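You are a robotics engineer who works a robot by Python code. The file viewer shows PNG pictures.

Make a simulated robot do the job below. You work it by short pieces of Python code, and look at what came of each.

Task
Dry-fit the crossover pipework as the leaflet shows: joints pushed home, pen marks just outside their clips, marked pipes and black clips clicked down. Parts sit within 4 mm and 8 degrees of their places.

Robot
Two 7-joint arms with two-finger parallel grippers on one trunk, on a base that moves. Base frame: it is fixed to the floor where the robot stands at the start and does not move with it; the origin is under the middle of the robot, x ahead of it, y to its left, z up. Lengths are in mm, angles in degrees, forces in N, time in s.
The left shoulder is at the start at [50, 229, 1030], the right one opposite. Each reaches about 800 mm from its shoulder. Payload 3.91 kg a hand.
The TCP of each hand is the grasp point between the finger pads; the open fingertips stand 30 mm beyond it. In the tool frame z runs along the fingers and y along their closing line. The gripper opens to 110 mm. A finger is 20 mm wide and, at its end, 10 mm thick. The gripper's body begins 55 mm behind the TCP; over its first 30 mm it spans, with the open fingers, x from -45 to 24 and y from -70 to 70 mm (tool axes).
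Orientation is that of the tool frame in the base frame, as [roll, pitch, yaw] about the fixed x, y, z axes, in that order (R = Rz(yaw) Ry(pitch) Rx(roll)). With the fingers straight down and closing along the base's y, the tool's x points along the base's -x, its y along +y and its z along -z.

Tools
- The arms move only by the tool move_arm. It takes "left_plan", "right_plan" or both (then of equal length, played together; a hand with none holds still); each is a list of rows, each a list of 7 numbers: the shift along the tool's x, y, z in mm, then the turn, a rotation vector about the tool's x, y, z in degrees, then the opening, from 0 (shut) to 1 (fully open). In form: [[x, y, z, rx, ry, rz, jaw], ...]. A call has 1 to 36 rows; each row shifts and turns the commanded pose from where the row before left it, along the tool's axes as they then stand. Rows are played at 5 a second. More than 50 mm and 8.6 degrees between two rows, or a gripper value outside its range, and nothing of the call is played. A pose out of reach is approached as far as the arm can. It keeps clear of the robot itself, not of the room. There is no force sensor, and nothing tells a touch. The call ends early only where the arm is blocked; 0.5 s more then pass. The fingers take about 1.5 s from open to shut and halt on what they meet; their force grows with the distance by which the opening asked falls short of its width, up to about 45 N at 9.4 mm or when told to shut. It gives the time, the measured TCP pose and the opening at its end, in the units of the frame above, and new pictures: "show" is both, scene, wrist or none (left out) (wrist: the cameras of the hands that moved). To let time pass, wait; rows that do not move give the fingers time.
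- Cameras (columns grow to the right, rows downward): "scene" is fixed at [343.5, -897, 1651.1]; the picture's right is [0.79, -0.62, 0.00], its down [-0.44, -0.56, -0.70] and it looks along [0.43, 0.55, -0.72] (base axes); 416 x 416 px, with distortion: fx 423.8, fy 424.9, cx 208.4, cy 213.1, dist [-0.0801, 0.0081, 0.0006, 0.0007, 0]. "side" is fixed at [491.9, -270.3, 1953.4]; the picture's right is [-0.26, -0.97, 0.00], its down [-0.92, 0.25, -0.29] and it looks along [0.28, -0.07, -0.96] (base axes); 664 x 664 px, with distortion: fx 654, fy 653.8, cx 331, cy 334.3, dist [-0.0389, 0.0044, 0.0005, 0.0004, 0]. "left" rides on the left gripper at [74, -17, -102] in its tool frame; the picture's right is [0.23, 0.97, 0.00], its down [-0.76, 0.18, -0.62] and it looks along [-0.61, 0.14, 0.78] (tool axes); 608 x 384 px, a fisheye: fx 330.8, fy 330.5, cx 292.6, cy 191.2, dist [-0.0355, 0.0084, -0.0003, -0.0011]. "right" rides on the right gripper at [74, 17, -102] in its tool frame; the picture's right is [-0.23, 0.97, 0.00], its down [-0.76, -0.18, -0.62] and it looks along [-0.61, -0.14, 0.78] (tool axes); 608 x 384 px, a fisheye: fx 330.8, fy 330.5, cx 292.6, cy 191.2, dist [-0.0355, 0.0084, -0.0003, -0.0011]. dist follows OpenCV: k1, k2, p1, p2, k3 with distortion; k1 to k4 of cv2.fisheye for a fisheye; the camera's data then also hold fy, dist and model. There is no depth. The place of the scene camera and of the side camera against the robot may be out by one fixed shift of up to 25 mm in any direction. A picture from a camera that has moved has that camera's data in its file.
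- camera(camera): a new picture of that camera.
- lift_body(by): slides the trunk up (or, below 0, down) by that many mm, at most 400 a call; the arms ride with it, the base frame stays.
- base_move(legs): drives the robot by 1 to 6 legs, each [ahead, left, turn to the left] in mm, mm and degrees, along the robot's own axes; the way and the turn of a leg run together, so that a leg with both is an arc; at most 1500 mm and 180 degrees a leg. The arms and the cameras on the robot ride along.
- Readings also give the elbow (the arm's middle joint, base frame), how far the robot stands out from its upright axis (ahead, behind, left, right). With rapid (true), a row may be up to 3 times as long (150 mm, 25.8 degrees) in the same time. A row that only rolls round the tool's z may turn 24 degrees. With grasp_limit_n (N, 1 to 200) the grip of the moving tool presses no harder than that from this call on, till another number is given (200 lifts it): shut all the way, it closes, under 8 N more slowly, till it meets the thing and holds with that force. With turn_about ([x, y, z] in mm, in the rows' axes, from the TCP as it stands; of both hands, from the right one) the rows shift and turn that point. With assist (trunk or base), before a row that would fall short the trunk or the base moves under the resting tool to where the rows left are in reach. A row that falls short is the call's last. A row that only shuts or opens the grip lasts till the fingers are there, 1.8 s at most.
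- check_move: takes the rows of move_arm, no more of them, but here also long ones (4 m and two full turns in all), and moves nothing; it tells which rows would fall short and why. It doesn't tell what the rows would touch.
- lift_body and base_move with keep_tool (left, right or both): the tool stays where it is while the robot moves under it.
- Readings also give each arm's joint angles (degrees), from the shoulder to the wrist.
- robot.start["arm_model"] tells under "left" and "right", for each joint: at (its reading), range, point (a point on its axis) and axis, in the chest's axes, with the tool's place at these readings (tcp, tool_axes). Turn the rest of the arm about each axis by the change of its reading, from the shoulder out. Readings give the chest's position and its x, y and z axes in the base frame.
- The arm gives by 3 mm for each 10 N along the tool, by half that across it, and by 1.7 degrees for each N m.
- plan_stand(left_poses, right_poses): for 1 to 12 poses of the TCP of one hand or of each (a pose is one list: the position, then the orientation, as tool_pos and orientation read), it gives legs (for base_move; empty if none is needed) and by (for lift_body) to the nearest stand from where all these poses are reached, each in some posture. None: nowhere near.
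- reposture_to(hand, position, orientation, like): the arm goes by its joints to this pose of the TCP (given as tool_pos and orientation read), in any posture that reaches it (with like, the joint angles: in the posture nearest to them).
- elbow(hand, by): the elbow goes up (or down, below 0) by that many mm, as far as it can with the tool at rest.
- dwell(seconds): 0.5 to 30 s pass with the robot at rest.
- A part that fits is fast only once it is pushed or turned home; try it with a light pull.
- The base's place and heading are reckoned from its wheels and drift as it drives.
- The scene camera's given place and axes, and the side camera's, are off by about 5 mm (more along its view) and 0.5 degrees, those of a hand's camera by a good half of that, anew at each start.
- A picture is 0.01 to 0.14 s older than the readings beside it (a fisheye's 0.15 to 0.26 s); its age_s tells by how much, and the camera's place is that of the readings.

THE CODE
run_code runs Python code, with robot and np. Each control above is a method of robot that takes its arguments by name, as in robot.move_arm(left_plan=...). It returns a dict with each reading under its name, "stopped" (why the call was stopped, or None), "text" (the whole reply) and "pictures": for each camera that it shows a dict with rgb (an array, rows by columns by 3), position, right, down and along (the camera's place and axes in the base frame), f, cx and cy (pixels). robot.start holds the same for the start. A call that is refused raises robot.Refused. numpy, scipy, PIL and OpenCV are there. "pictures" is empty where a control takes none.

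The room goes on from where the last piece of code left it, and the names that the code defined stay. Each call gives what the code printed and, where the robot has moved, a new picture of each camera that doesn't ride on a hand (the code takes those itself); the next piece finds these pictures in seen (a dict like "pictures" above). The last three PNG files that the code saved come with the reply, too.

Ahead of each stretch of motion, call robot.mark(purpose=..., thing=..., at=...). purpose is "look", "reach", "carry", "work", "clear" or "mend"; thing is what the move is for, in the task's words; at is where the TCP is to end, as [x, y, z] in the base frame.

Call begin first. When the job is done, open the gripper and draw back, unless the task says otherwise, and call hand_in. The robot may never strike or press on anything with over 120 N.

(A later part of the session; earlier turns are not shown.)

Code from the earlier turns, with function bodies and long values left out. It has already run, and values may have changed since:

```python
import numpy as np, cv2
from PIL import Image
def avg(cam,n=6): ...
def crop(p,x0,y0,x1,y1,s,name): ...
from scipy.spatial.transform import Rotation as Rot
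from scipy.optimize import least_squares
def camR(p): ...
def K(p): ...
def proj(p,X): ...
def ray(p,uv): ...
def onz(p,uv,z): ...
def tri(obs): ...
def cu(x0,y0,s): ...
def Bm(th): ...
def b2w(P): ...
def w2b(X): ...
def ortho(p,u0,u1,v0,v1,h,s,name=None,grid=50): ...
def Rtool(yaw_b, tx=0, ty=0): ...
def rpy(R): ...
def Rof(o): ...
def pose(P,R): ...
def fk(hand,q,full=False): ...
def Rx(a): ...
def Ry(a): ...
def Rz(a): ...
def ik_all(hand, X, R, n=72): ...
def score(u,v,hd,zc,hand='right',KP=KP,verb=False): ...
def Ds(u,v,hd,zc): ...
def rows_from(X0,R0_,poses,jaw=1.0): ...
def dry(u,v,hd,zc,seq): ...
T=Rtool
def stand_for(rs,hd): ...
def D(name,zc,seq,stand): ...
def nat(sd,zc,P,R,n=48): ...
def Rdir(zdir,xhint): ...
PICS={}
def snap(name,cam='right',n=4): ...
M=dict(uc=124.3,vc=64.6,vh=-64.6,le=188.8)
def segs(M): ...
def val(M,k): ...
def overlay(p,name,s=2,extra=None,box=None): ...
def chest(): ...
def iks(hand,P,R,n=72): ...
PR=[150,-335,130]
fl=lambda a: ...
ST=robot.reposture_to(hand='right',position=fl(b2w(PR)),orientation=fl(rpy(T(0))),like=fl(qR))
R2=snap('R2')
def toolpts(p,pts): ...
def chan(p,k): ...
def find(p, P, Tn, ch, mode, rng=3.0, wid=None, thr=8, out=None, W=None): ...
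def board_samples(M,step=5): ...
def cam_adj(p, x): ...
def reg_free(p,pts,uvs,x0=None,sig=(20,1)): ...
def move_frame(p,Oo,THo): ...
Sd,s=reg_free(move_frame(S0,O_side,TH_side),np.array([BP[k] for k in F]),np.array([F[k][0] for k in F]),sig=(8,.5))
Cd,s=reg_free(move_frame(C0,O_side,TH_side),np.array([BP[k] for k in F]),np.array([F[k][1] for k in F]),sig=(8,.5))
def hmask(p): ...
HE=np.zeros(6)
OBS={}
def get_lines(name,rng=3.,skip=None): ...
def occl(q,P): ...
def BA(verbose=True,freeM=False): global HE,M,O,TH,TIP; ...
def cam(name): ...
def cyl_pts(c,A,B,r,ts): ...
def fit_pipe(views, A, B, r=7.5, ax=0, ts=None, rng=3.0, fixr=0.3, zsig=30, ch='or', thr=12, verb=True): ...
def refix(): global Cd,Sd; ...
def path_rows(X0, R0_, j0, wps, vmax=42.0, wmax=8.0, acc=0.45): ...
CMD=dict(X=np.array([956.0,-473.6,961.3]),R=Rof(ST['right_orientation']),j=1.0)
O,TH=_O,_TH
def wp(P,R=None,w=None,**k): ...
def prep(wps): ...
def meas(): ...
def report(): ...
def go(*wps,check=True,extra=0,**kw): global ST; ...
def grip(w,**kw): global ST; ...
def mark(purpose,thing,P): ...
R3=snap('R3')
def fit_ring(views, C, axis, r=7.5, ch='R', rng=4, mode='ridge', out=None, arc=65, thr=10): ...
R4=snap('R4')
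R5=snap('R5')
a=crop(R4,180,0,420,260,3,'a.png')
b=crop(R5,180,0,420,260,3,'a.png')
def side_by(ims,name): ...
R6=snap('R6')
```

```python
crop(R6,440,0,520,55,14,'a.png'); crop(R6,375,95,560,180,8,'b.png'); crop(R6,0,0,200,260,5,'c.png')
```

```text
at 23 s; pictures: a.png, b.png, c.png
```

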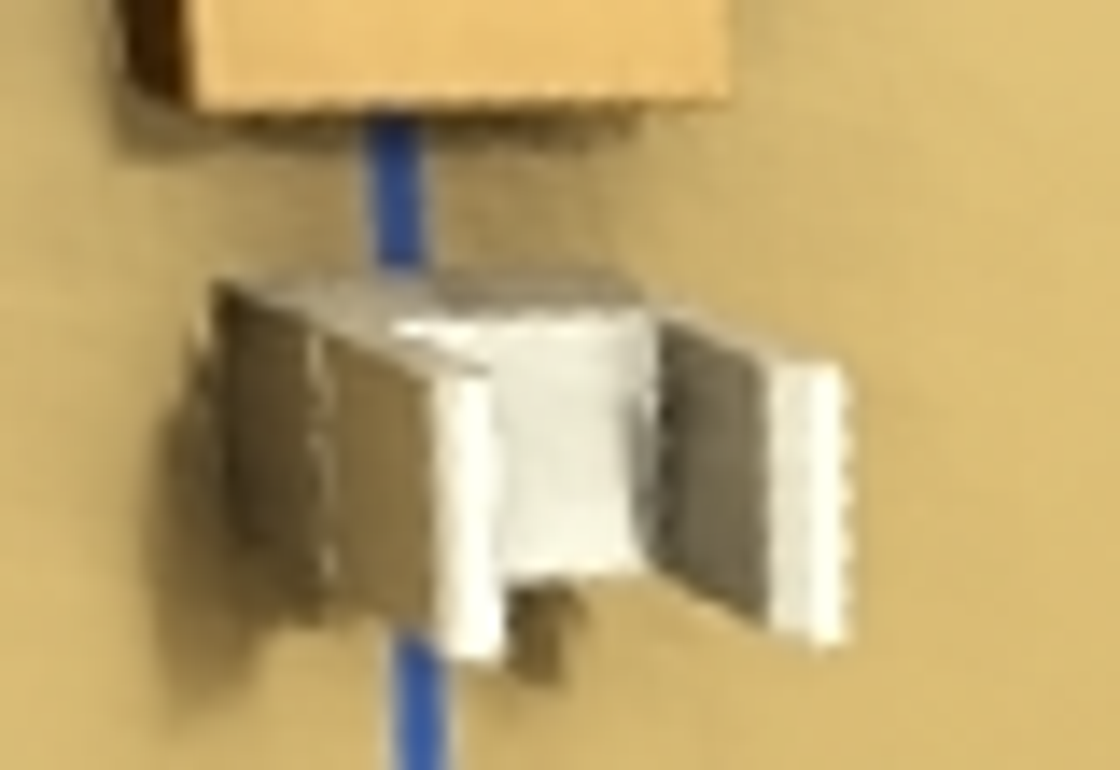

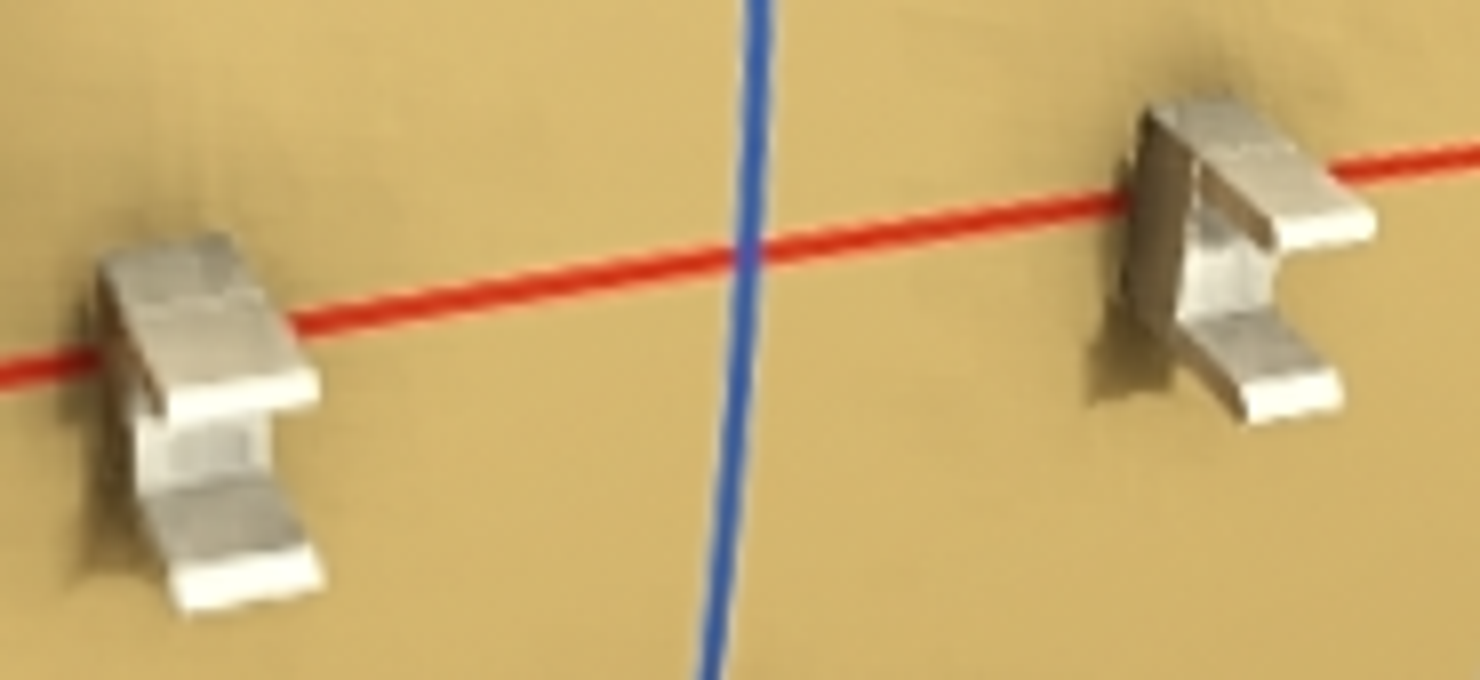

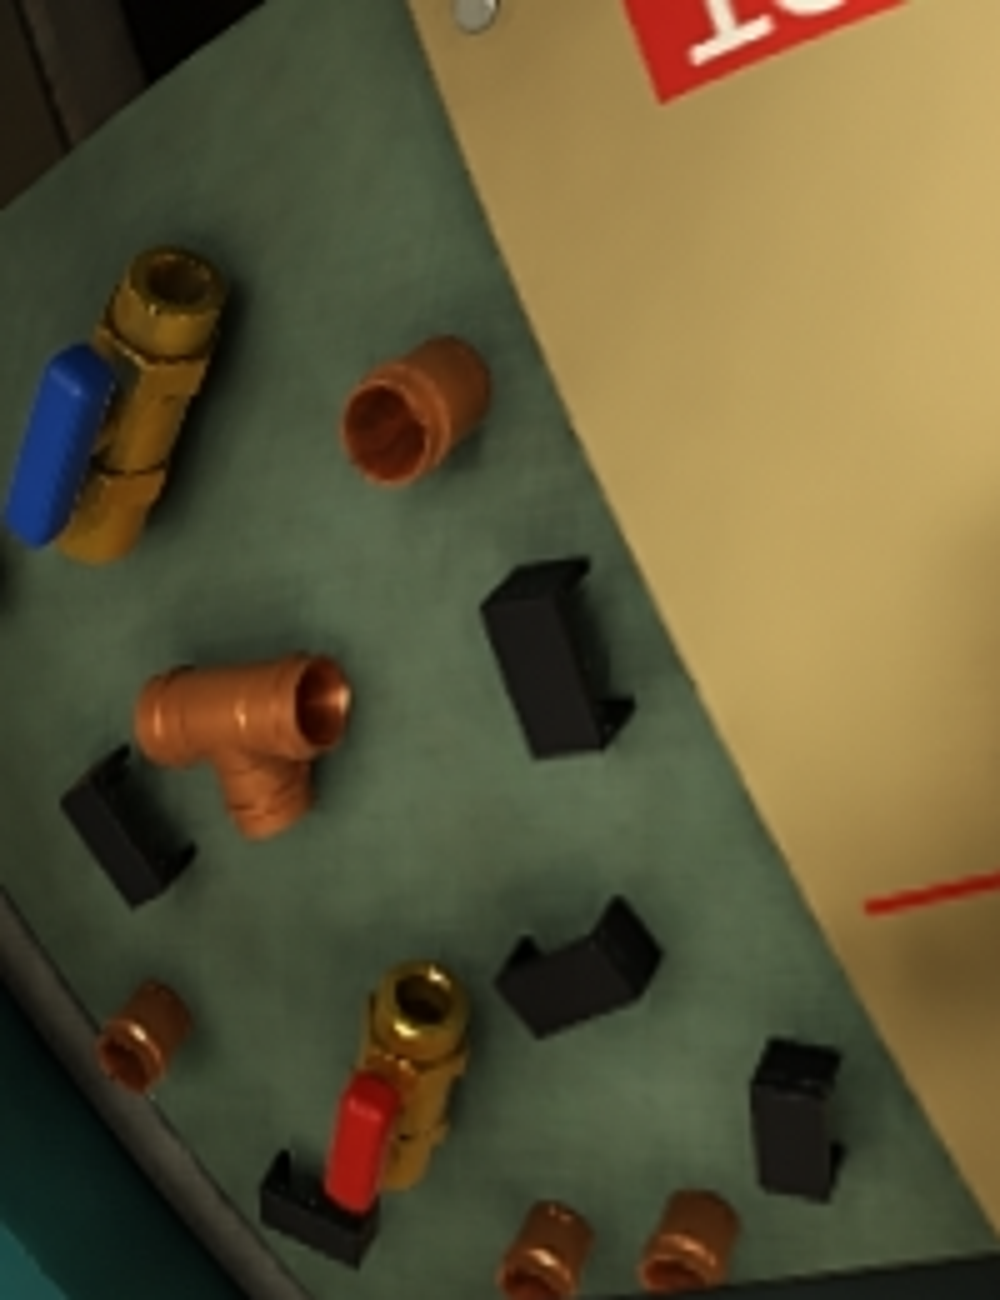

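```python
def onplane(q,uv,ax,val_):
    c=w2b(q['position']); d=ray(q,uv)@Bm(TH); t=(val_-c[ax])/d[:,ax]; return c+d*t[:,None]
q=cam('R6'); a14=cu(440,0,14); b8_=cu(375,95,8)
p0=onplane(q,[a14(220,281),a14(233,530)],2,0); print('base',p0); vo=p0[:,1].mean()
print('seat',onplane(q,[a14(315,335),a14(330,580)],1,vo)); tp=onplane(q,[a14(440,375),a14(452,660)],1,vo); print('top',tp)
print('right top',onplane(q,[a14(845,365),a14(852,640),a14(770,360),a14(770,625)],2,tp[:,2].mean()))
print('right inner bottom',onplane(q,[a14(658,315),a14(645,565)],2,12))
print('pad',onplane(q,[a14(120,75)],2,0),onplane(q,[a14(200,108),a14(730,92)],2,8))
p0=onplane(q,[b8_(98,262),b8_(230,235),b8_(1145,105),b8_(1235,98)],2,0); print('saddle base',p0)
print(onplane(q,[b8_(130,312),b8_(262,288),b8_(168,392),b8_(312,368),b8_(1197,156),b8_(1278,222),b8_(1372,208)],0,p0[:,0].mean()))
print('far wall top',onplane(q,[b8_(187,612),b8_(325,585),b8_(1252,420),b8_(1342,402)],2,27))
# pipe in the hand
def t2b(p,P): return w2b(np.array(P,float)@p['R'].T+p['X'])
def b2t(p,P): return (b2w(P)-p['X'])@p['R']
q0=cam_adj(R6,HE); q0.pop('mask',None)
for ch in('RG','R'):
    a,b=fit_pipe([(q0,.3)],t2b(R6,[46,0,21]),t2b(R6,[14,0,21]),ch=ch,fixr=.02,r=7.3); print(b2t(R6,a),b2t(R6,b))
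for z in(19,21,23):
    ax=t2b(R6,[1,0,z])-t2b(R6,[0,0,z]); print(z,28+fit_ring([q0],t2b(R6,[28,0,z]),ax),-30+fit_ring([q0],t2b(R6,[-30,0,z]),ax,arc=35,thr=5))
```

```text
base [[-90.1  53.8   0. ]
 [-76.5  53.7   0. ]]
seat [[-89.4  53.8  10.8]
 [-76.7  53.8  11.1]]
top [[-90.3  53.8  23.9]
 [-76.2  53.8  24.1]]
right top [[-90.4  77.3  24. ]
 [-76.2  77.6  24. ]
 [-90.7  72.8  24. ]
 [-77.1  72.5  24. ]]
right inner bottom [[-90.2  73.5  12. ]
 [-76.9  72.3  12. ]]
pad [[-101.2   49.1    0. ]] [[-100.8   49.6    8. ]
 [-101.3   81.1    8. ]]
saddle base [[-10.9  -6.5   0. ]
 [-11.5   7.    0. ]
 [-11.8 116.1   0. ]
 [-11.4 129.6   0. ]]
[[-11.4  -6.1  10.9]
 [-11.4   7.   10.5]
 [-11.4  -6.3  25.3]
 [-11.4   7.2  25.4]
 [-11.4 115.9  11.1]
 [-11.4 116.9  25.6]
 [-11.4 130.9  25.4]]
far wall top [[ 11.7  -5.9  27. ]
 [ 11.5   7.7  27. ]
 [ 11.5 117.1  27. ]
 [ 11.2 130.5  27. ]]
Traceback (most recent call last):
  File "code29", line 17, in <module>
    a,b=fit_pipe([(q0,.3)],t2b(R6,[46,0,21]),t2b(R6,[14,0,21]),ch=ch,fixr=.02,r=7.3); print(b2t(R6,a),b2t(R6,b))
        ~~~~~~~~^^^^^^^^^^^^^^^^^^^^^^^^^^^^^^^^^^^^^^^^^^^^^^^^^^^^^^^^^^^^^^^^^^^^
  File "code23", line 20, in fit_pipe
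    s=least_squares(f,x,loss='soft_l1'); x=s.x
  File "code23", line 19, in f
    return np.r_[np.concatenate(rr),(x[4]-r)/fixr,x[2]/zsig,x[3]/zsig,(x[2]-x[3])/min(zsig,.3)]
                 ~~~~~~~~~~~~~~^^^^
ValueError: need at least one array to concatenate
at 23 s; pictures: none, as the robot has not moved
```

```python
A_,B_=t2b(R6,[46,0,21]),t2b(R6,[14,0,21]); print(A_,B_)
P,N,Tn=cyl_pts(q0['position'],b2w(A_),b2w(B_),7.5,np.linspace(0,1,10))
overlay(q0,'a.png',5,[[w2b(x)] for x in P],(200,0,400,200))
print(find(q0,P,Tn,'RG','edge',3,thr=12,out=N)[0], find(q0,P,Tn,'R','edge',3,thr=12,out=N)[0])
```

```text
[-111.5  -69.5   95. ] [-79.5 -69.4  94.9]
[] [15 19]
at 23 s; pictures: a.png
```

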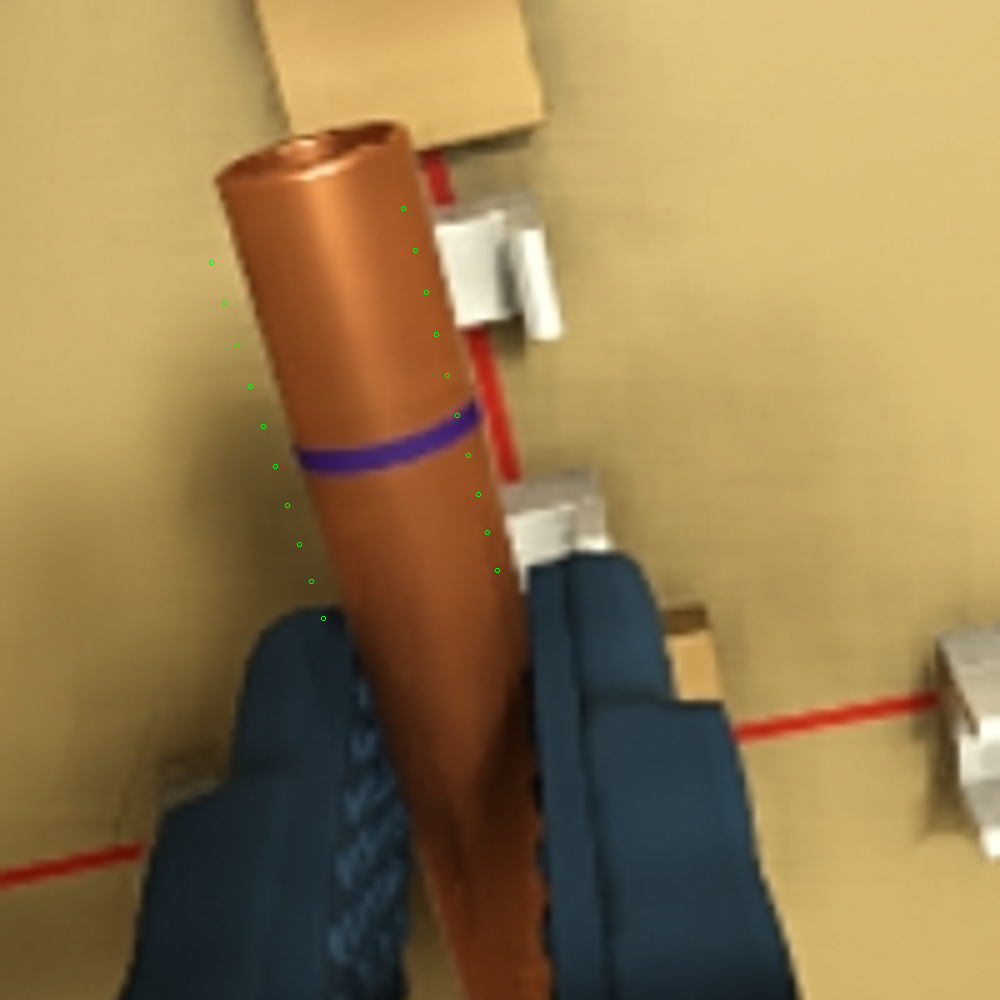

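```python
with np.printoptions(precision=2):
  for n in('R1','R2','R3','R4','R5','R6'):
    p=PICS[n]; Rm=camR(p)@p['R']
    if n=='R1': Rm0=Rm
    print(n,p['R'].T@(p['position']-p['X']),np.degrees(Rot.from_matrix(Rm0.T@Rm).as_rotvec()),p['X'],p['position'],p['age_s'])
  c=robot.camera(camera='right'); print(c['text'],c['pictures']['right']['position'])
  print(robot.check_move(right_plan=[[0,0,0,0,0,0,0]])['text'])
  for n,w in(('R3',23.7),('R6',13.6)):
    p=PICS[n]; print(n,proj(cam_adj(p,HE),np.array([[10,-w/2-.33,30],[10,w/2+.33,30]])@p['R'].T+p['X'])+.5)
print(ST['text'])
```

```text
R1 [  74.13   16.63 -103.03] [0. 0. 0.] [ 809.5 -366.6 1424.6] [ 744.5 -406.  1527.6] 0.18
R2 [  73.67   17.21 -102.9 ] [-0.02  0.1  -0.02] [ 956.  -473.6  961.3] [ 880.4 -468.2 1064.1] 0.161
R3 [  72.92   16.58 -103.09] [0.02 0.13 0.1 ] [ 969.8 -470.6  897.5] [ 895.6 -465.8 1000.9] 0.192
R4 [  72.72   17.69 -102.62] [ 0.01  0.13 -0.02] [ 968.4 -472.2  860.8] [ 894.2 -466.1  963.7] 0.173
R5 [  72.72   17.86 -102.59] [-0.09  0.14 -0.02] [ 968.4 -472.2  860.8] [ 894.2 -466.1  963.7] 0.189
R6 [  74.45   19.28 -104.8 ] [-0.07  0.11  0.01] [ 706.7 -238.   945.2] [ 630.4 -230.8 1050.2] 0.184
taken [ 630.4 -230.8 1050.2]
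every row is in reach
R3 [[262.23 120.55]
 [316.4  109.21]]
R6 [[269.2  120.67]
 [300.35 114.07]]
t: 22.8
left_tool_pos: [463.7, 47.5, 1065.4]
left_orientation: [-179.5, -78.0, -33.7]
left_grip_width: 110.0
left_joint angles: [56.5, 82.0, -90.2, 122.2, -5.6, 32.9, -118.2]
left_elbow: [38.2, 139.0, 1240.3]
right_tool_pos: [706.7, -238.0, 945.2]
right_orientation: [179.8, -0.1, -171.1]
right_grip_width: 13.6
right_joint angles: [28.9, 49.2, -50.8, 127.7, 53.9, -100.5, 96.6]
right_elbow: [771.7, -529.0, 1094.0]
right joints allow a turn about the tool's z of: [90.0, -280.0]
trunk travel left (down, up): [-495.0, 8.0]
robot x, y, heading: [337.5, -317.0, 44.1]
stands out: [415.0, 295.0, 595.0, 524.0]
chest position: [337.6, -316.3, 1274.9]
chest axes: [[0.7186, 0.6954, 0.0], [-0.6954, 0.7186, 0.0], [0.0, 0.0, 1.0]]
at 23 s; pictures: scene, side
```

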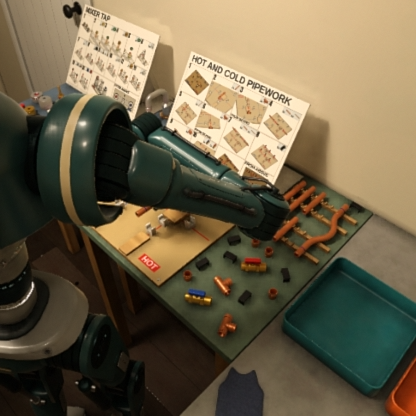

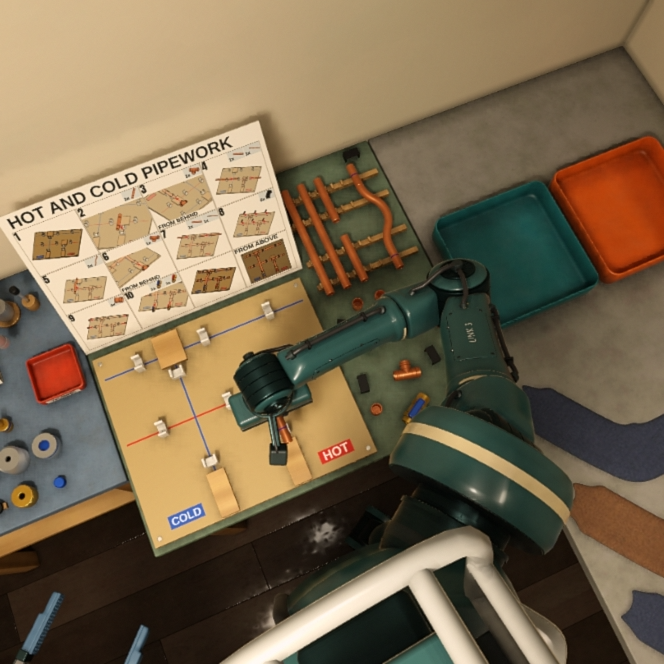

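```python
_O,_TH=O.copy(),TH
O,TH=np.array([759.28,-163.09,831.87]),np.radians(8.96)
print(CMD['X']-b2w([-64,-64.6,115]))
d0=CMD['X']-b2w([-64,-64.6,115])
cm={'R3':b2w([160,-337.5,66])+d0,'R4':b2w([160,-337.5,29])+d0,'R5':b2w([160,-337.5,29])+d0,'R6':CMD['X']}
for n in cm: PICS[n]['Xc']=cm[n]; PICS[n]['Rc']=CMD['R']
O,TH=np.array([757.,-165.5,831.]),np.radians(8.7); R2['Xc']=b2w(PR); R2['Rc']=T(0)
O,TH=_O,_TH
for n in('R1','R2','R3','R4','R5','R6'):
    p=PICS[n]; p['Xm'],p['Rm'],p['pos0'],p['cR0']=p['X'].copy(),p['R'].copy(),p['position'].copy(),camR(p)
MP=np.array([73.8,17.2,-103.0]); MR=Rot.from_matrix([PICS[n]['cR0']@PICS[n]['Rm'] for n in('R1','R2','R3','R4','R6')]).mean().as_matrix()
def fuse(p,free=True):
    R2_=p['cR0'].T@MR; Rs=[p['Rm'],R2_]; w=[1,1.3]
    usec=free and 'Xc' in p
    if usec: Rs.append(p['Rc']); w.append(.7)
    R=Rot.from_matrix(Rs).mean(w).as_matrix(); Xs=[p['Xm'],p['pos0']-R@MP]; w=[1,1]
    if usec: Xs.append(p['Xc']); w.append(5)
    X=np.average(Xs,0,w); p['X'],p['R']=X,R; p['position']=X+R@MP; p['right'],p['down'],p['along']=MR@R.T; p['sg']=.3 if usec else .55
for n in('R1','R2','R3','R4','R5','R6'): fuse(PICS[n])
def snap(name,cam='right',n=4,free=True):
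    ims=[robot.camera(camera=cam)['pictures'][cam] for i in range(n)]
    p=dict(ims[-1]); p['rgb']=np.mean([i['rgb'].astype(float) for i in ims],0).round().astype(np.uint8); p['cam']=cam
    if cam=='right':
        p['Xm']=np.array(ST['right_tool_pos']); p['Rm']=Rof(ST['right_orientation']); p['w']=ST['right_grip_width']; p['pos0']=p['position'].copy(); p['cR0']=camR(p); p['Xc']=CMD['X'].copy(); p['Rc']=CMD['R'].copy(); fuse(p,free); p['mask']=hmask(p)
    PICS[name]=p; return p
OBS['R2']['pts']=OBS['R2']['pts'][:3]
BA(1); print([get_lines(n,2) for n in('R1','R2','R6')]); BA(2)
q0=cam_adj(R6,HE); q0.pop('mask',None)
for ch in('RG',):
    a,b=fit_pipe([(q0,.3)],t2b(R6,[46,0,21]),t2b(R6,[14,0,21]),ch=ch,fixr=.02,r=7.3); print(b2t(R6,a),b2t(R6,b))
for z in(19,21,23):
    ax=t2b(R6,[1,0,z])-t2b(R6,[0,0,z]); print(z,28+fit_ring([q0],t2b(R6,[28,0,z]),ax),-30+fit_ring([q0],t2b(R6,[-30,0,z]),ax,arc=35,thr=5))
```

```text
[-0.  0. -0.]
O [ 760.82 -160.32  829.56] th 8.649 sd [1.09 0.58 1.79 0.12]
HE [-0.48  0.76  2.72 -0.33  0.07  0.04] sd [0.46 0.57 1.7  0.11 0.12 0.1 ] tip [55.46 29.95] M {'uc': np.float64(124.47), 'vc': np.float64(64.68), 'vh': np.float64(-64.68)} sc 1.0019
[132, 24, 80]
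O [ 760.82 -160.31  829.57] th 8.649 sd [1.09 0.58 1.79 0.12]
HE [-0.48  0.76  2.71 -0.33  0.07  0.04] sd [0.46 0.57 1.7  0.11 0.12 0.1 ] tip [55.46 29.95] M {'uc': np.float64(124.47), 'vc': np.float64(64.68), 'vh': np.float64(-64.68)} sc 1.0019
{'R1': (132, 0.03), ('R1', (124.3, -188.8, 0)): [0.4, 0.7], ('R1', (0, -188.8, 0)): [0.2, 0.1], ('R1', (0, 188.8, 0)): [0.4, 0.4], ('R1', (155.3, -187.8, 0)): [-0.5, 0.3], ('R1', (-166, 187.8, 0)): [0.1, 0.5], ('R1', (0, 64.6, 0)): [-0.9, 0.4], 'R2': (24, 0.03), ('R2', (124.3, -188.8, 0)): [0.1, 0.3], ('R2', (155.3, -187.8, 0.5)): [0.3, -0.5], ('R2', (167.3, -199.8, 0)): [-0.3, -0.3], 'R6': (80, 0.03), 'tips': [[-0.4, 0.1], [1.0, 1.6], [-0.5, -0.4], [0.1, -0.9]]}
[[ 0.06  0.01  0.   -0.01  0.    0.05]
 [ 0.07  0.05  0.03 -0.01  0.01 -0.  ]
 [-0.12 -0.03 -0.01  0.01 -0.02 -0.02]]
[-111.59  -67.88   93.16] [-79.59 -67.88  93.16] r 7.3 n [36] med 0.31
[46.  -0.2 24. ] [14.  -0.3 23.9]
19 [nan] [nan]
21 [29.3] [-28.9]
23 [28.5] [-30.7]
at 23 s; pictures: none, as the robot has not moved
```

```python
go(wp([-63.6,-64.6,60],T(0),v=18))
R7=snap('R7'); print(get_lines('R7',3)); BA(1); print(get_lines('R7',2)); BA(1)
def box_lines(u0,u1,v0,v1,z0,z1):
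    c=lambda z:[[u0,v0,z],[u1,v0,z],[u1,v1,z],[u0,v1,z],[u0,v0,z]]
    return [c(z0),c(z1)]+[[[u,v,z0],[u,v,z1]] for u in(u0,u1) for v in(v0,v1)]
overlay(cam('R7'),'a.png',5,box_lines(-90.2,-76.3,-76.2,-53,0,24.5)+box_lines(-90.2,-76.3,53,76.2,0,24.5),(180,0,420,220))
print(w2b(cam('R7')['position']-R7['R']@(MP+HE[:3]@MR)),R7['e'])
```

```text
t 24.2 tcp [-63.8 -65.   59.2] err [-0.2 -0.4 -0.8] rot [0.2, 0.2, 0.35] w 13.6 q [ 25  47 -54 120  47 -93  93] chest 1274.9 
63
O [ 761.05 -160.76  829.77] th 8.64 sd [1.06 0.53 1.74 0.11]
HE [-0.34  0.74  2.71 -0.33  0.02  0.03] sd [0.43 0.57 1.68 0.1  0.11 0.09] tip [55.47 29.95] M {'uc': np.float64(124.39), 'vc': np.float64(64.59), 'vh': np.float64(-64.59)} sc 1.0011
64
O [ 761.04 -160.76  829.78] th 8.639 sd [1.06 0.53 1.74 0.11]
HE [-0.35  0.74  2.7  -0.33  0.02  0.03] sd [0.43 0.57 1.68 0.1  0.11 0.09] tip [55.47 29.95] M {'uc': np.float64(124.39), 'vc': np.float64(64.59), 'vh': np.float64(-64.59)} sc 1.0011
[-63.8 -63.9  59.8] [ 0.2 -0.1 -0.1  0.   0.  -0. ]
at 24 s; pictures: scene, side, a.png
```

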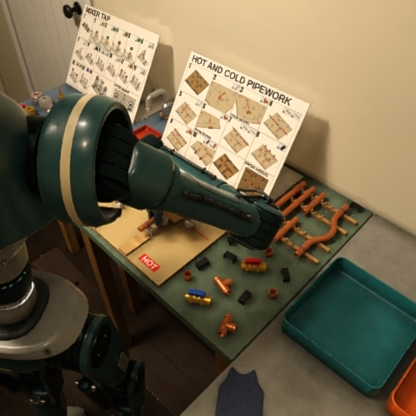

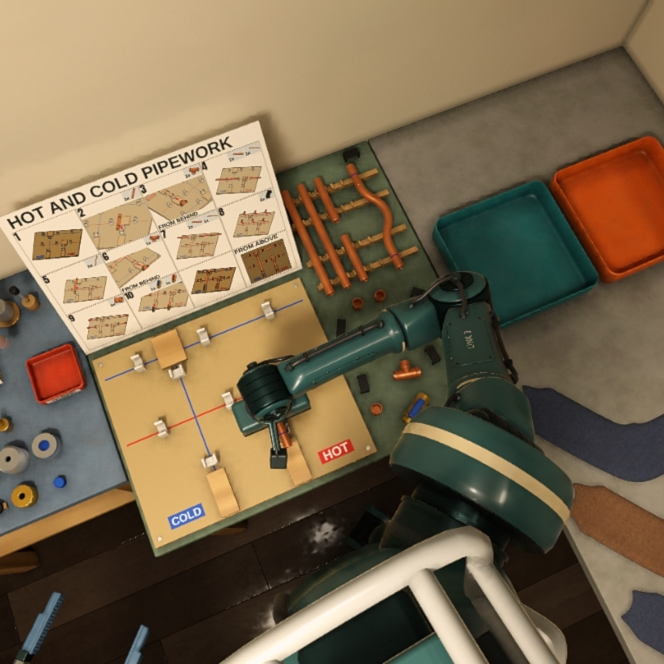

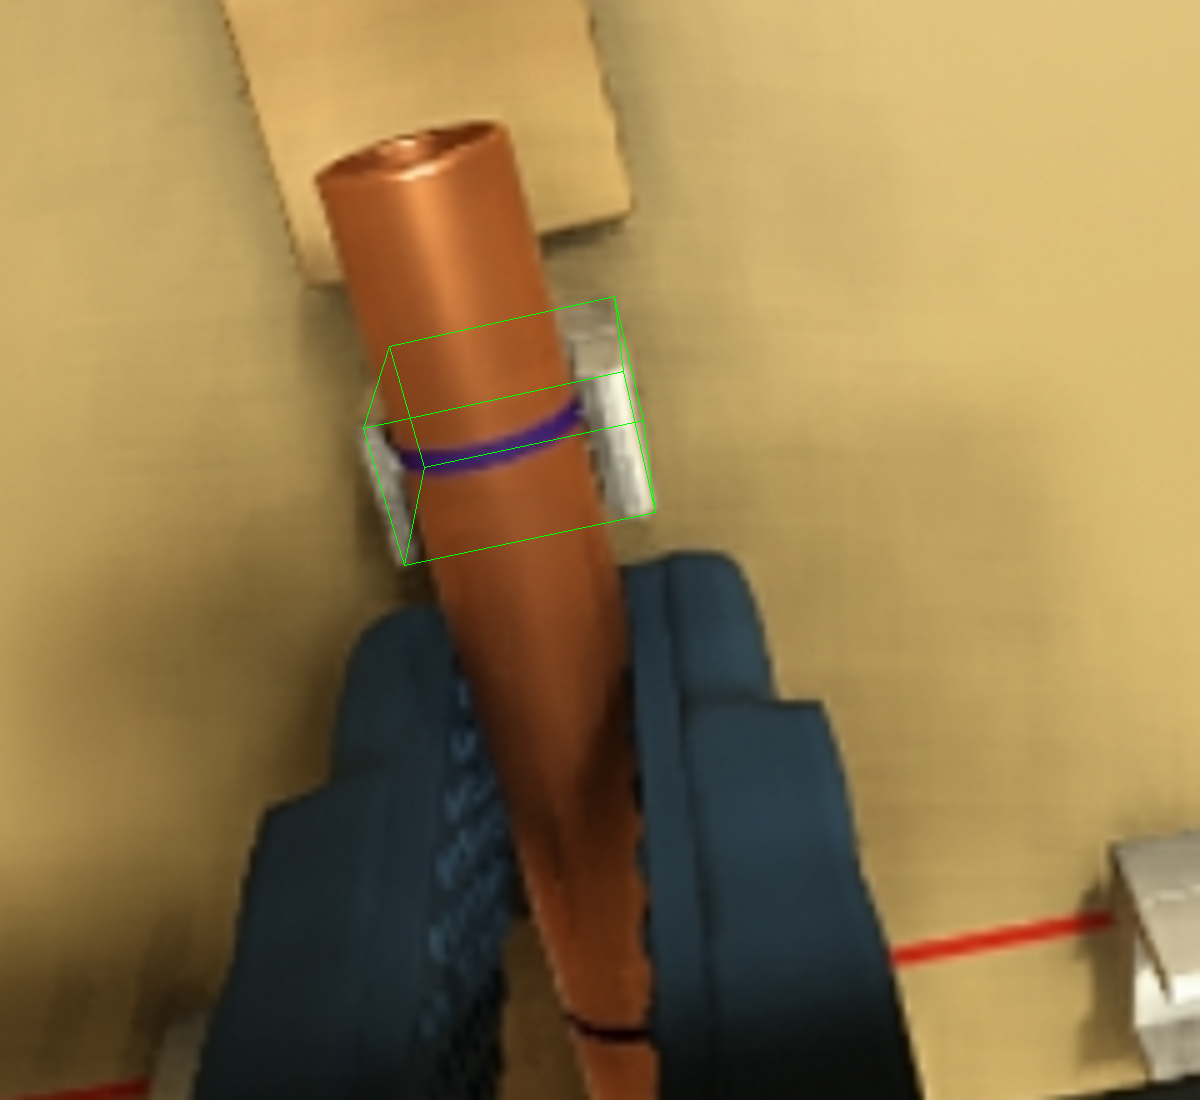

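```python
def locate(name,rng=4,verb=True):
    # true tool place from the board's lines in a hand picture (board held fixed)
    p=PICS[name]; old=OBS.get(name); n=get_lines(name,rng); L=OBS.pop(name)['lines']
    if old: OBS[name]=old
    if n<8: print('few lines',n); p['e']=np.zeros(6); return None
    P=b2w(np.array([[val(M,k),s,0] if ax==0 else [s,val(M,k),0] for k,ax,s,_,_ in L])); uv=np.array([l[3] for l in L]); nn=np.array([l[4] for l in L])
    f=lambda e: np.r_[((proj(cam_adj(p,HE+e),P)-uv)*nn).sum(1)/.15,e[:3]/(p['sg']*1.5),e[3:]/.1]
    s=least_squares(f,np.zeros(6),loss='soft_l1'); p['e']=s.x; q=cam(name); q0=cam_adj(p,HE)
    Rt=camR(q).T@camR(q0)@p['R']; Xt=q['position']-Rt@(p['R'].T@(q0['position']-p['X']))
    p['Xt'],p['Rt']=Xt,Rt
    if verb: print('true tcp',w2b(Xt),'- cmd',(Xt-p['Xc'])@Bm(TH),'rot',(np.degrees(Rot.from_matrix(Rt@p['Rc'].T).as_rotvec())@Bm(TH)).round(2).tolist(),'n',n,'med',round(float(np.median(np.abs(s.fun[:-6]))*.15),2))
    return w2b(Xt)
mark('work','marked straight pipe',[-63.6,-64.5,42])
go(wp([-63.6,-64.5,35],T(0),v=6))
R8=snap('R8',free=False); locate('R8')
overlay(cam('R8'),'a.png',5,box_lines(-90.2,-76.3,-76.2,-53,0,24.5),(180,0,420,220))
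L3=snap('L3','left'); crop(L3,230,50,400,170,7,'b.png')
```

```text
t 25.4 tcp [-63.9 -65.3  42.5] err [-0.3 -0.8  7.5] rot [0.2, 0.1, 0.26] w 13.6 q [ 23  47 -55 118  45 -90  92] chest 1274.9 
true tcp [-63.2 -64.5  42.6] - cmd [0.4 0.  7.6] rot [0.13, 0.08, 0.26] n 54 med 0.01
at 25 s; pictures: scene, side, a.png, b.png
```

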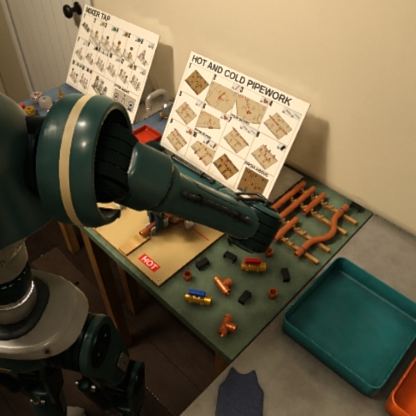

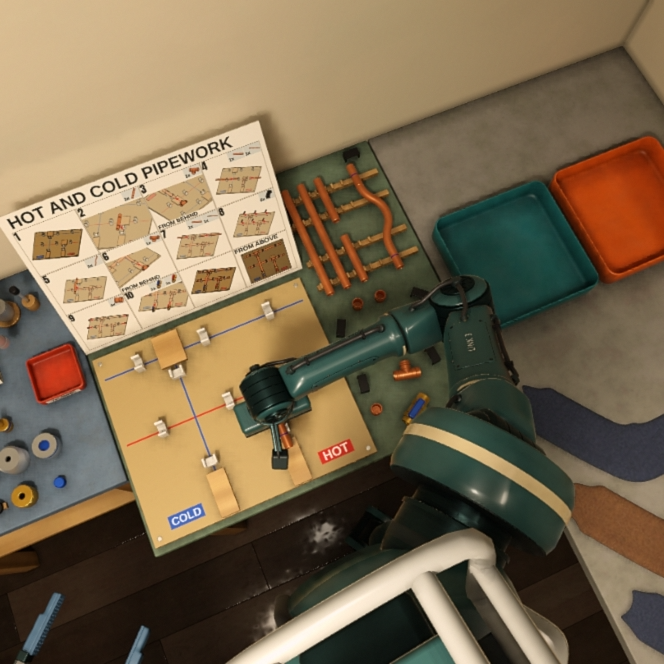

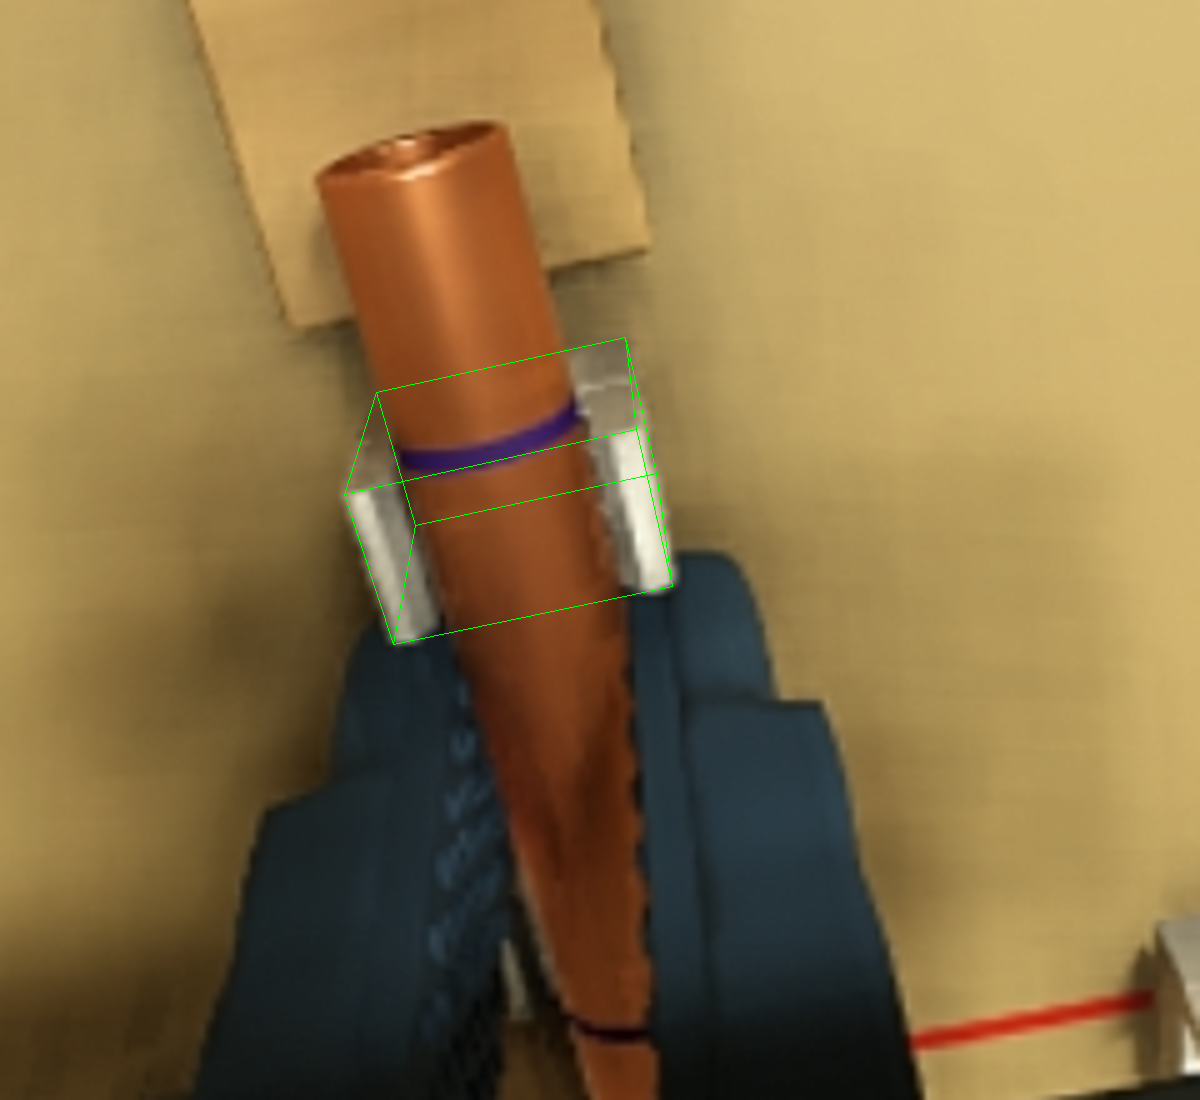

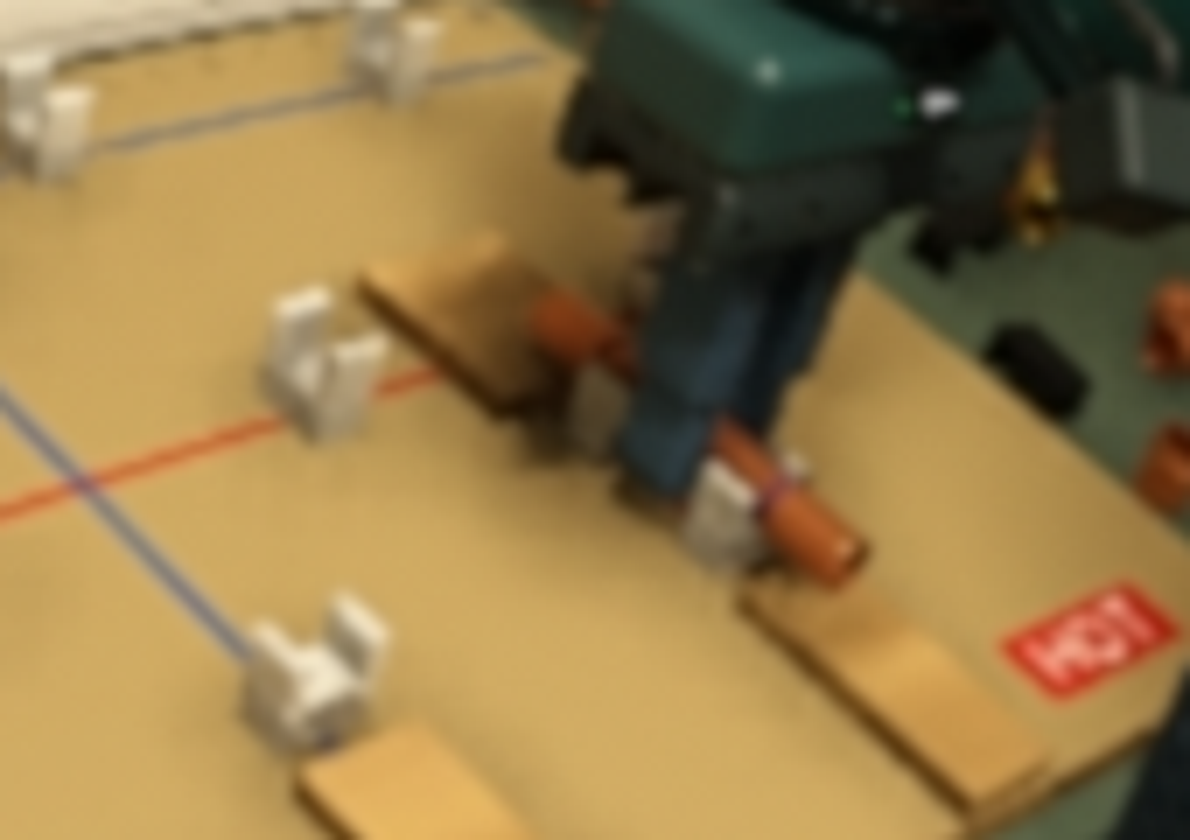

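```python
go(wp([-63.4,-64.5,45.2],T(0),v=6))
R9=snap('R9',free=False); locate('R9')
print(-92+fit_ring([cam('R8'),cam('R9')],[-92,-64.6,19],[1,0,0]))
```

```text
t 26.2 tcp [-63.9 -65.3  42.5] err [-0.5 -0.8 -2.7] rot [0.1, 0.2, 0.26] w 13.6 q [ 23  47 -55 118  45 -91  92] chest 1273.9 
true tcp [-63.1 -64.5  42.6] - cmd [ 0.3  0.  -2.6] rot [0.1, 0.15, 0.27] n 54 med 0.02
[-91.5 -91.4]
at 26 s; pictures: scene, side
```

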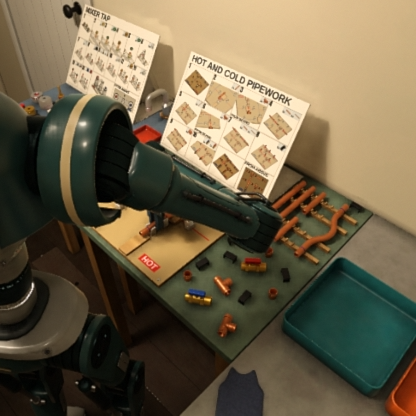

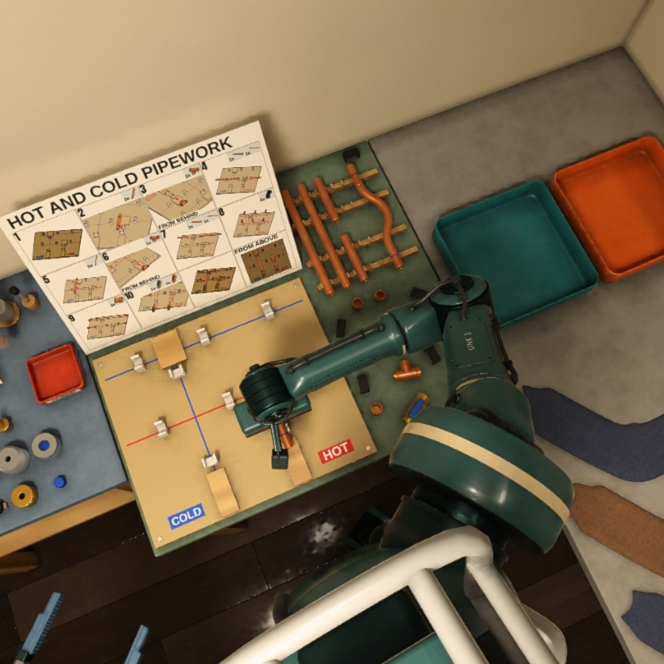

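```python
refix()
def circ(C,ax,r,n=32):
    C=np.array(C,float); ax=np.array(ax,float); e1=np.cross(ax,[0,0,1.] if abs(ax[2])<.9 else [1.,0,0]); e1/=np.linalg.norm(e1); e2=np.cross(ax,e1); a=np.linspace(0,2*np.pi,n+1)
    return C+r*(np.outer(np.cos(a),e1)+np.outer(np.sin(a),e2))
def place(pose,P):
    return np.array(P,float)@Bm(np.radians(pose[3])).T+np.array(pose[:3])
def cyl_lines(q,A,B,r):
    P,_,_=cyl_pts(w2b(q['position']),np.array(A,float),np.array(B,float),r,np.linspace(0,1,6)); ax=(np.array(B,float)-A); ax/=np.linalg.norm(ax)
    return [P[:6],P[6:],circ(A,ax,r),circ(B,ax,r)]
def obj_lines(q,pose,cyls):
    o=[]
    for A,B,r in cyls: o+=cyl_lines(q,place(pose,A),place(pose,B),r)
    return o
def view_at(q,P,half,s,extra,name='a.png'):
    uv=proj(q,b2w(P))[0]; x0=int(uv[0]-half); y0=int(uv[1]-half); return overlay(q,name,s,extra,(x0,y0,x0+2*half,y0+2*half))
TEE=[([0,-24.5,0],[0,24.5,0],9.3),([10,0,0],[24.5,0,0],9.3)]
def fit_obj(views,pose,cyls,rings=(),ch='RG',rng=3,sig=(5,5,3,8),thr=10,fitr=.3,verb=True,its=3):
    # cyls: silhouette stretches (A,B,r); rings: (C,axis,r) rims whose outer outline is seen against the ground
    x=np.r_[pose,0.]
    def model(q,x):
        c=w2b(q['position']); P=[];N=[];Tn=[]
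        for A,B,r in cyls:
            n=max(2,int(np.linalg.norm(np.subtract(A,B))/1.5)); a,b,t=cyl_pts(c,place(x,A),place(x,B),r+x[4],np.linspace(0,1,n)); P.append(a);N.append(b);Tn.append(t)
        for C,ax,r in rings:
            Cw=place(x,C); axw=Bm(np.radians(x[3]))@np.array(ax,float); d=c-Cw; s=np.sign(d@axw); d-=axw*(d@axw); d/=np.linalg.norm(d); e=np.cross(axw,d); an=np.radians(np.linspace(-60,60,9))
            rad=-s*np.outer(np.cos(an),d)+np.outer(np.sin(an),e); P.append(Cw+(r+x[4])*rad); N.append(np.tile(axw,(9,1))); Tn.append(s*np.outer(np.sin(an),d)+np.outer(np.cos(an),e))
        return b2w(np.concatenate(P)),np.concatenate(N)@Bm(TH).T,np.concatenate(Tn)@Bm(TH).T
    for it in range(its):
        ob=[]
        for q,sg in views:
            P,N,Tn=model(q,x); ob.append(find(q,P,Tn,ch,'edge',rng if it==0 else min(rng,2),thr=thr,out=N))
        def f(x): return np.r_[np.concatenate([((proj(q,model(q,x)[0][i])-uv)*n).sum(1)/sg for (q,sg),(i,uv,n) in zip(views,ob) if len(i)]),(x[:4]-pose)/np.array(sig),x[4]/fitr]
        s=least_squares(f,x,loss='soft_l1'); x=s.x
    if verb:
        with np.printoptions(precision=2): print(x,'n',[len(o[0]) for o in ob],'med',round(float(np.median(np.abs(s.fun))),2))
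    return x[:4]
TEEs=[([0,-22,0],[0,-11,0],9.3),([0,11,0],[0,22,0],9.3),([12,0,0],[22,0,0],9.3)]; TEEr=[([0,24.5,0],[0,1,0],9),([0,-24.5,0],[0,-1,0],9),([24.5,0,0],[1,0,0],9)]
locate('R7'); 
t1=fit_obj([(cam('R6'),.3),(cam('R7'),.3),(cam('R8'),.3),(Sd,.5),(Cd,.5)],[-77,-303,-2.5,-12],TEEs,TEEr,rng=4)
side_by([view_at(q,t1[:3],h,s,obj_lines(q,t1,TEE)) for q,h,s in((cam('R6'),35,7),(Sd,25,10),(Cd,17,14))],'a.png')
```

```text
true tcp [-63.8 -63.8  59.8] - cmd [-0.1  0.3  0. ] rot [0.15, 0.19, 0.33] n 64 med 0.02
[ -75.74 -304.11   -2.11  -13.61   -0.6 ] n [64, 38, 27, 67, 66] med 0.95
at 26 s; pictures: a.png
```

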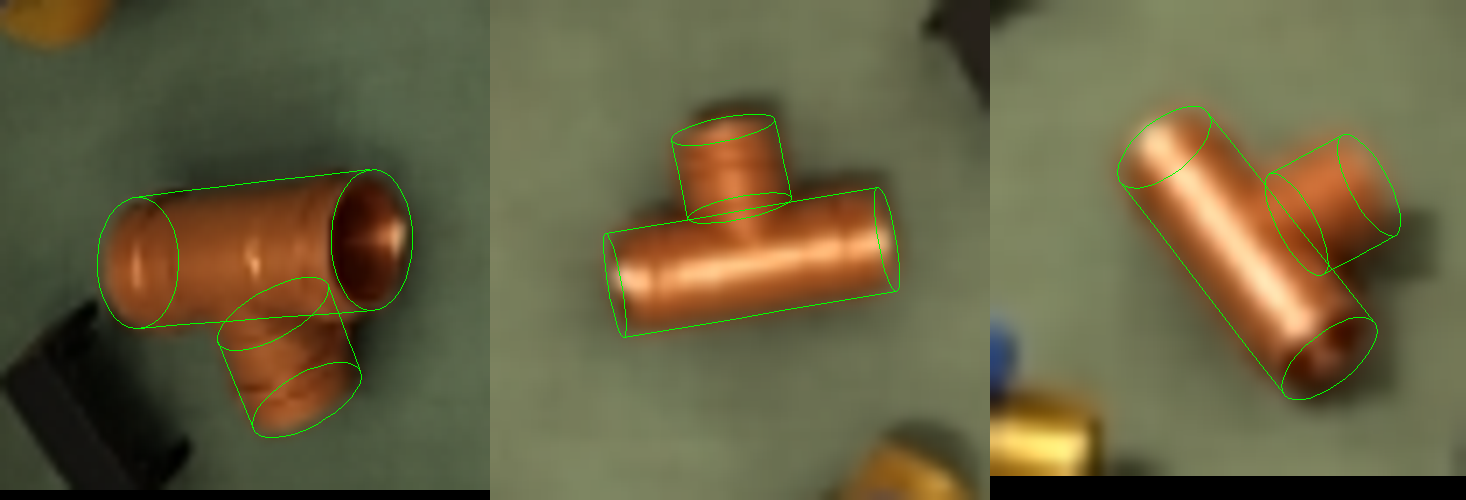

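```python
mark('clear','marked straight pipe',[-63.4,-64.5,85])
go(wp([-63.3,-64.5,43],w=24,v=6),extra=2)
mark('reach','tee',[-75.7,-304.1,20])
go(wp([-63.3,-64.5,88],w=30,b=25,v=22),wp([-72,-290,88],T(-13.6),60,b=20),wp([-75.7,-304.1,68]))
R10=snap('R10'); locate('R10')
t1=fit_obj([(cam('R10'),.3),(cam('R6'),.3),(Sd,.5)],t1,TEEs,TEEr,rng=4)
overlay(cam('R10'),'a.png',2.4,obj_lines(cam('R10'),t1,TEE),(0,0,608,260))
```

```text
t 26.9 tcp [-63.8 -65.5  42.6] err [-0.5 -1.  -0.4] rot [0.1, 0.1, -0.24] w 24.1 q [ 23  47 -55 118  45 -91  93] chest 1274.3 
t 29.6 tcp [ -78.  -304.4   68.3] err [-2.3 -0.3  0.3] rot [0.19, -0.05, 0.26] w 59.9 q [ -2 102 -58 134  48 -40 106] chest 1274.0 
true tcp [ -76.1 -304.    68.1] - cmd [-0.4  0.1  0.1] rot [0.19, 0.03, 0.22] n 28 med 0.01
[ -75.58 -304.43   -2.1   -13.38   -0.47] n [46, 65, 67] med 1.07
at 30 s; pictures: scene, side, a.png
```

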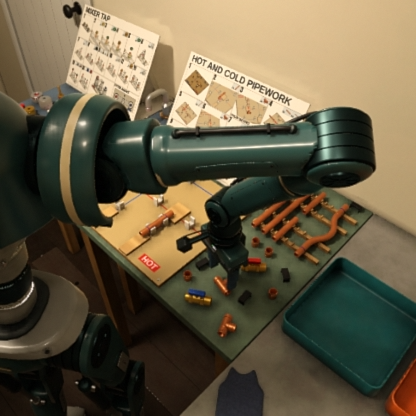

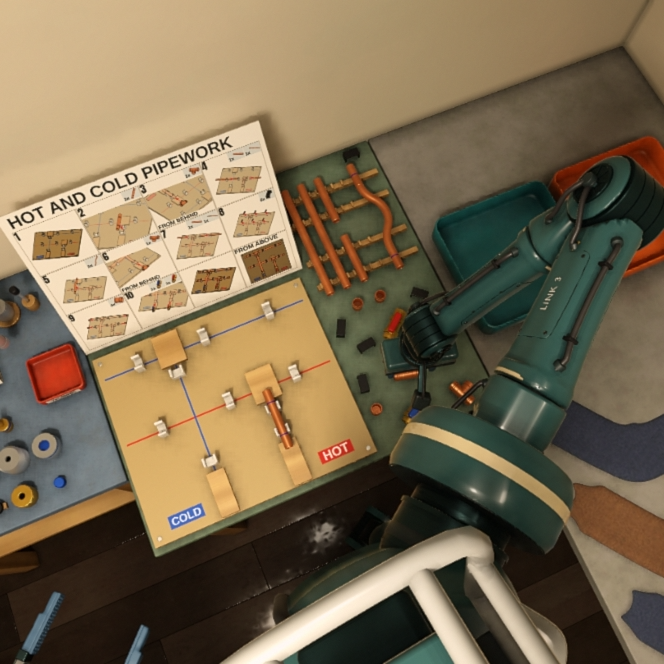

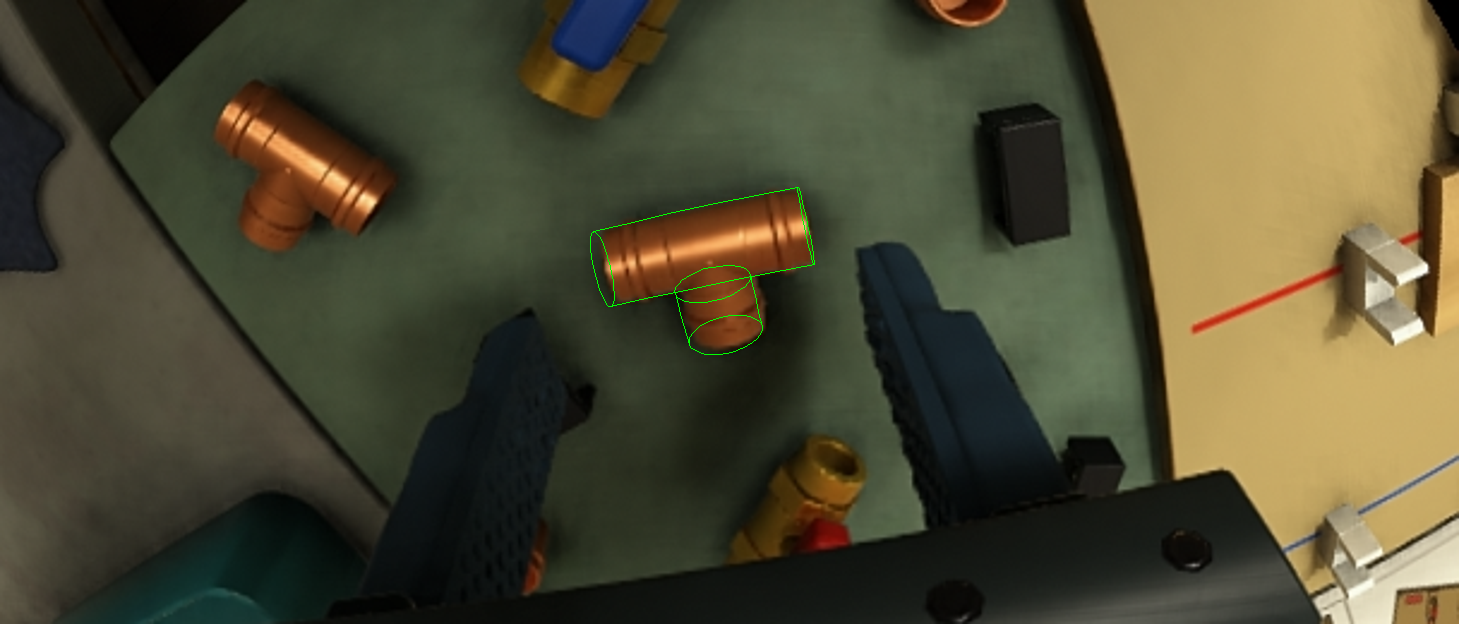

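```python
go(wp([-75.6,-304.4,20.3],T(-13.4),58,v=14))
grip(0)
R11=snap('R11'); locate('R11')
TEE=[([0,-23.7,0],[0,23.7,0],8.9),([10,0,0],[23.7,0,0],8.9)]
overlay(cam('R11'),'a.png',5,obj_lines(cam('R11'),t1,TEE),(190,50,430,220))
```

```text
t 31.0 tcp [ -77.2 -305.4   20.4] err [-1.6 -1.   0.1] rot [-0.07, 0.12, -0.04] w 57.6 q [ -4  93 -59 126  43 -42 106] chest 1274.1 
t 32.0 tcp [ -76.9 -305.2   20.8] err [-1.3 -0.8  0.5] rot [0.02, 0.1, -0.04] w 45.9 q [ -4  93 -59 127  43 -42 106] chest 1274.0 
true tcp [ -75.9 -304.5   20.4] - cmd [-0.3 -0.1  0.1] rot [0.0, 0.02, 0.02] n 17 med 0.01
at 32 s; pictures: scene, side, a.png
```

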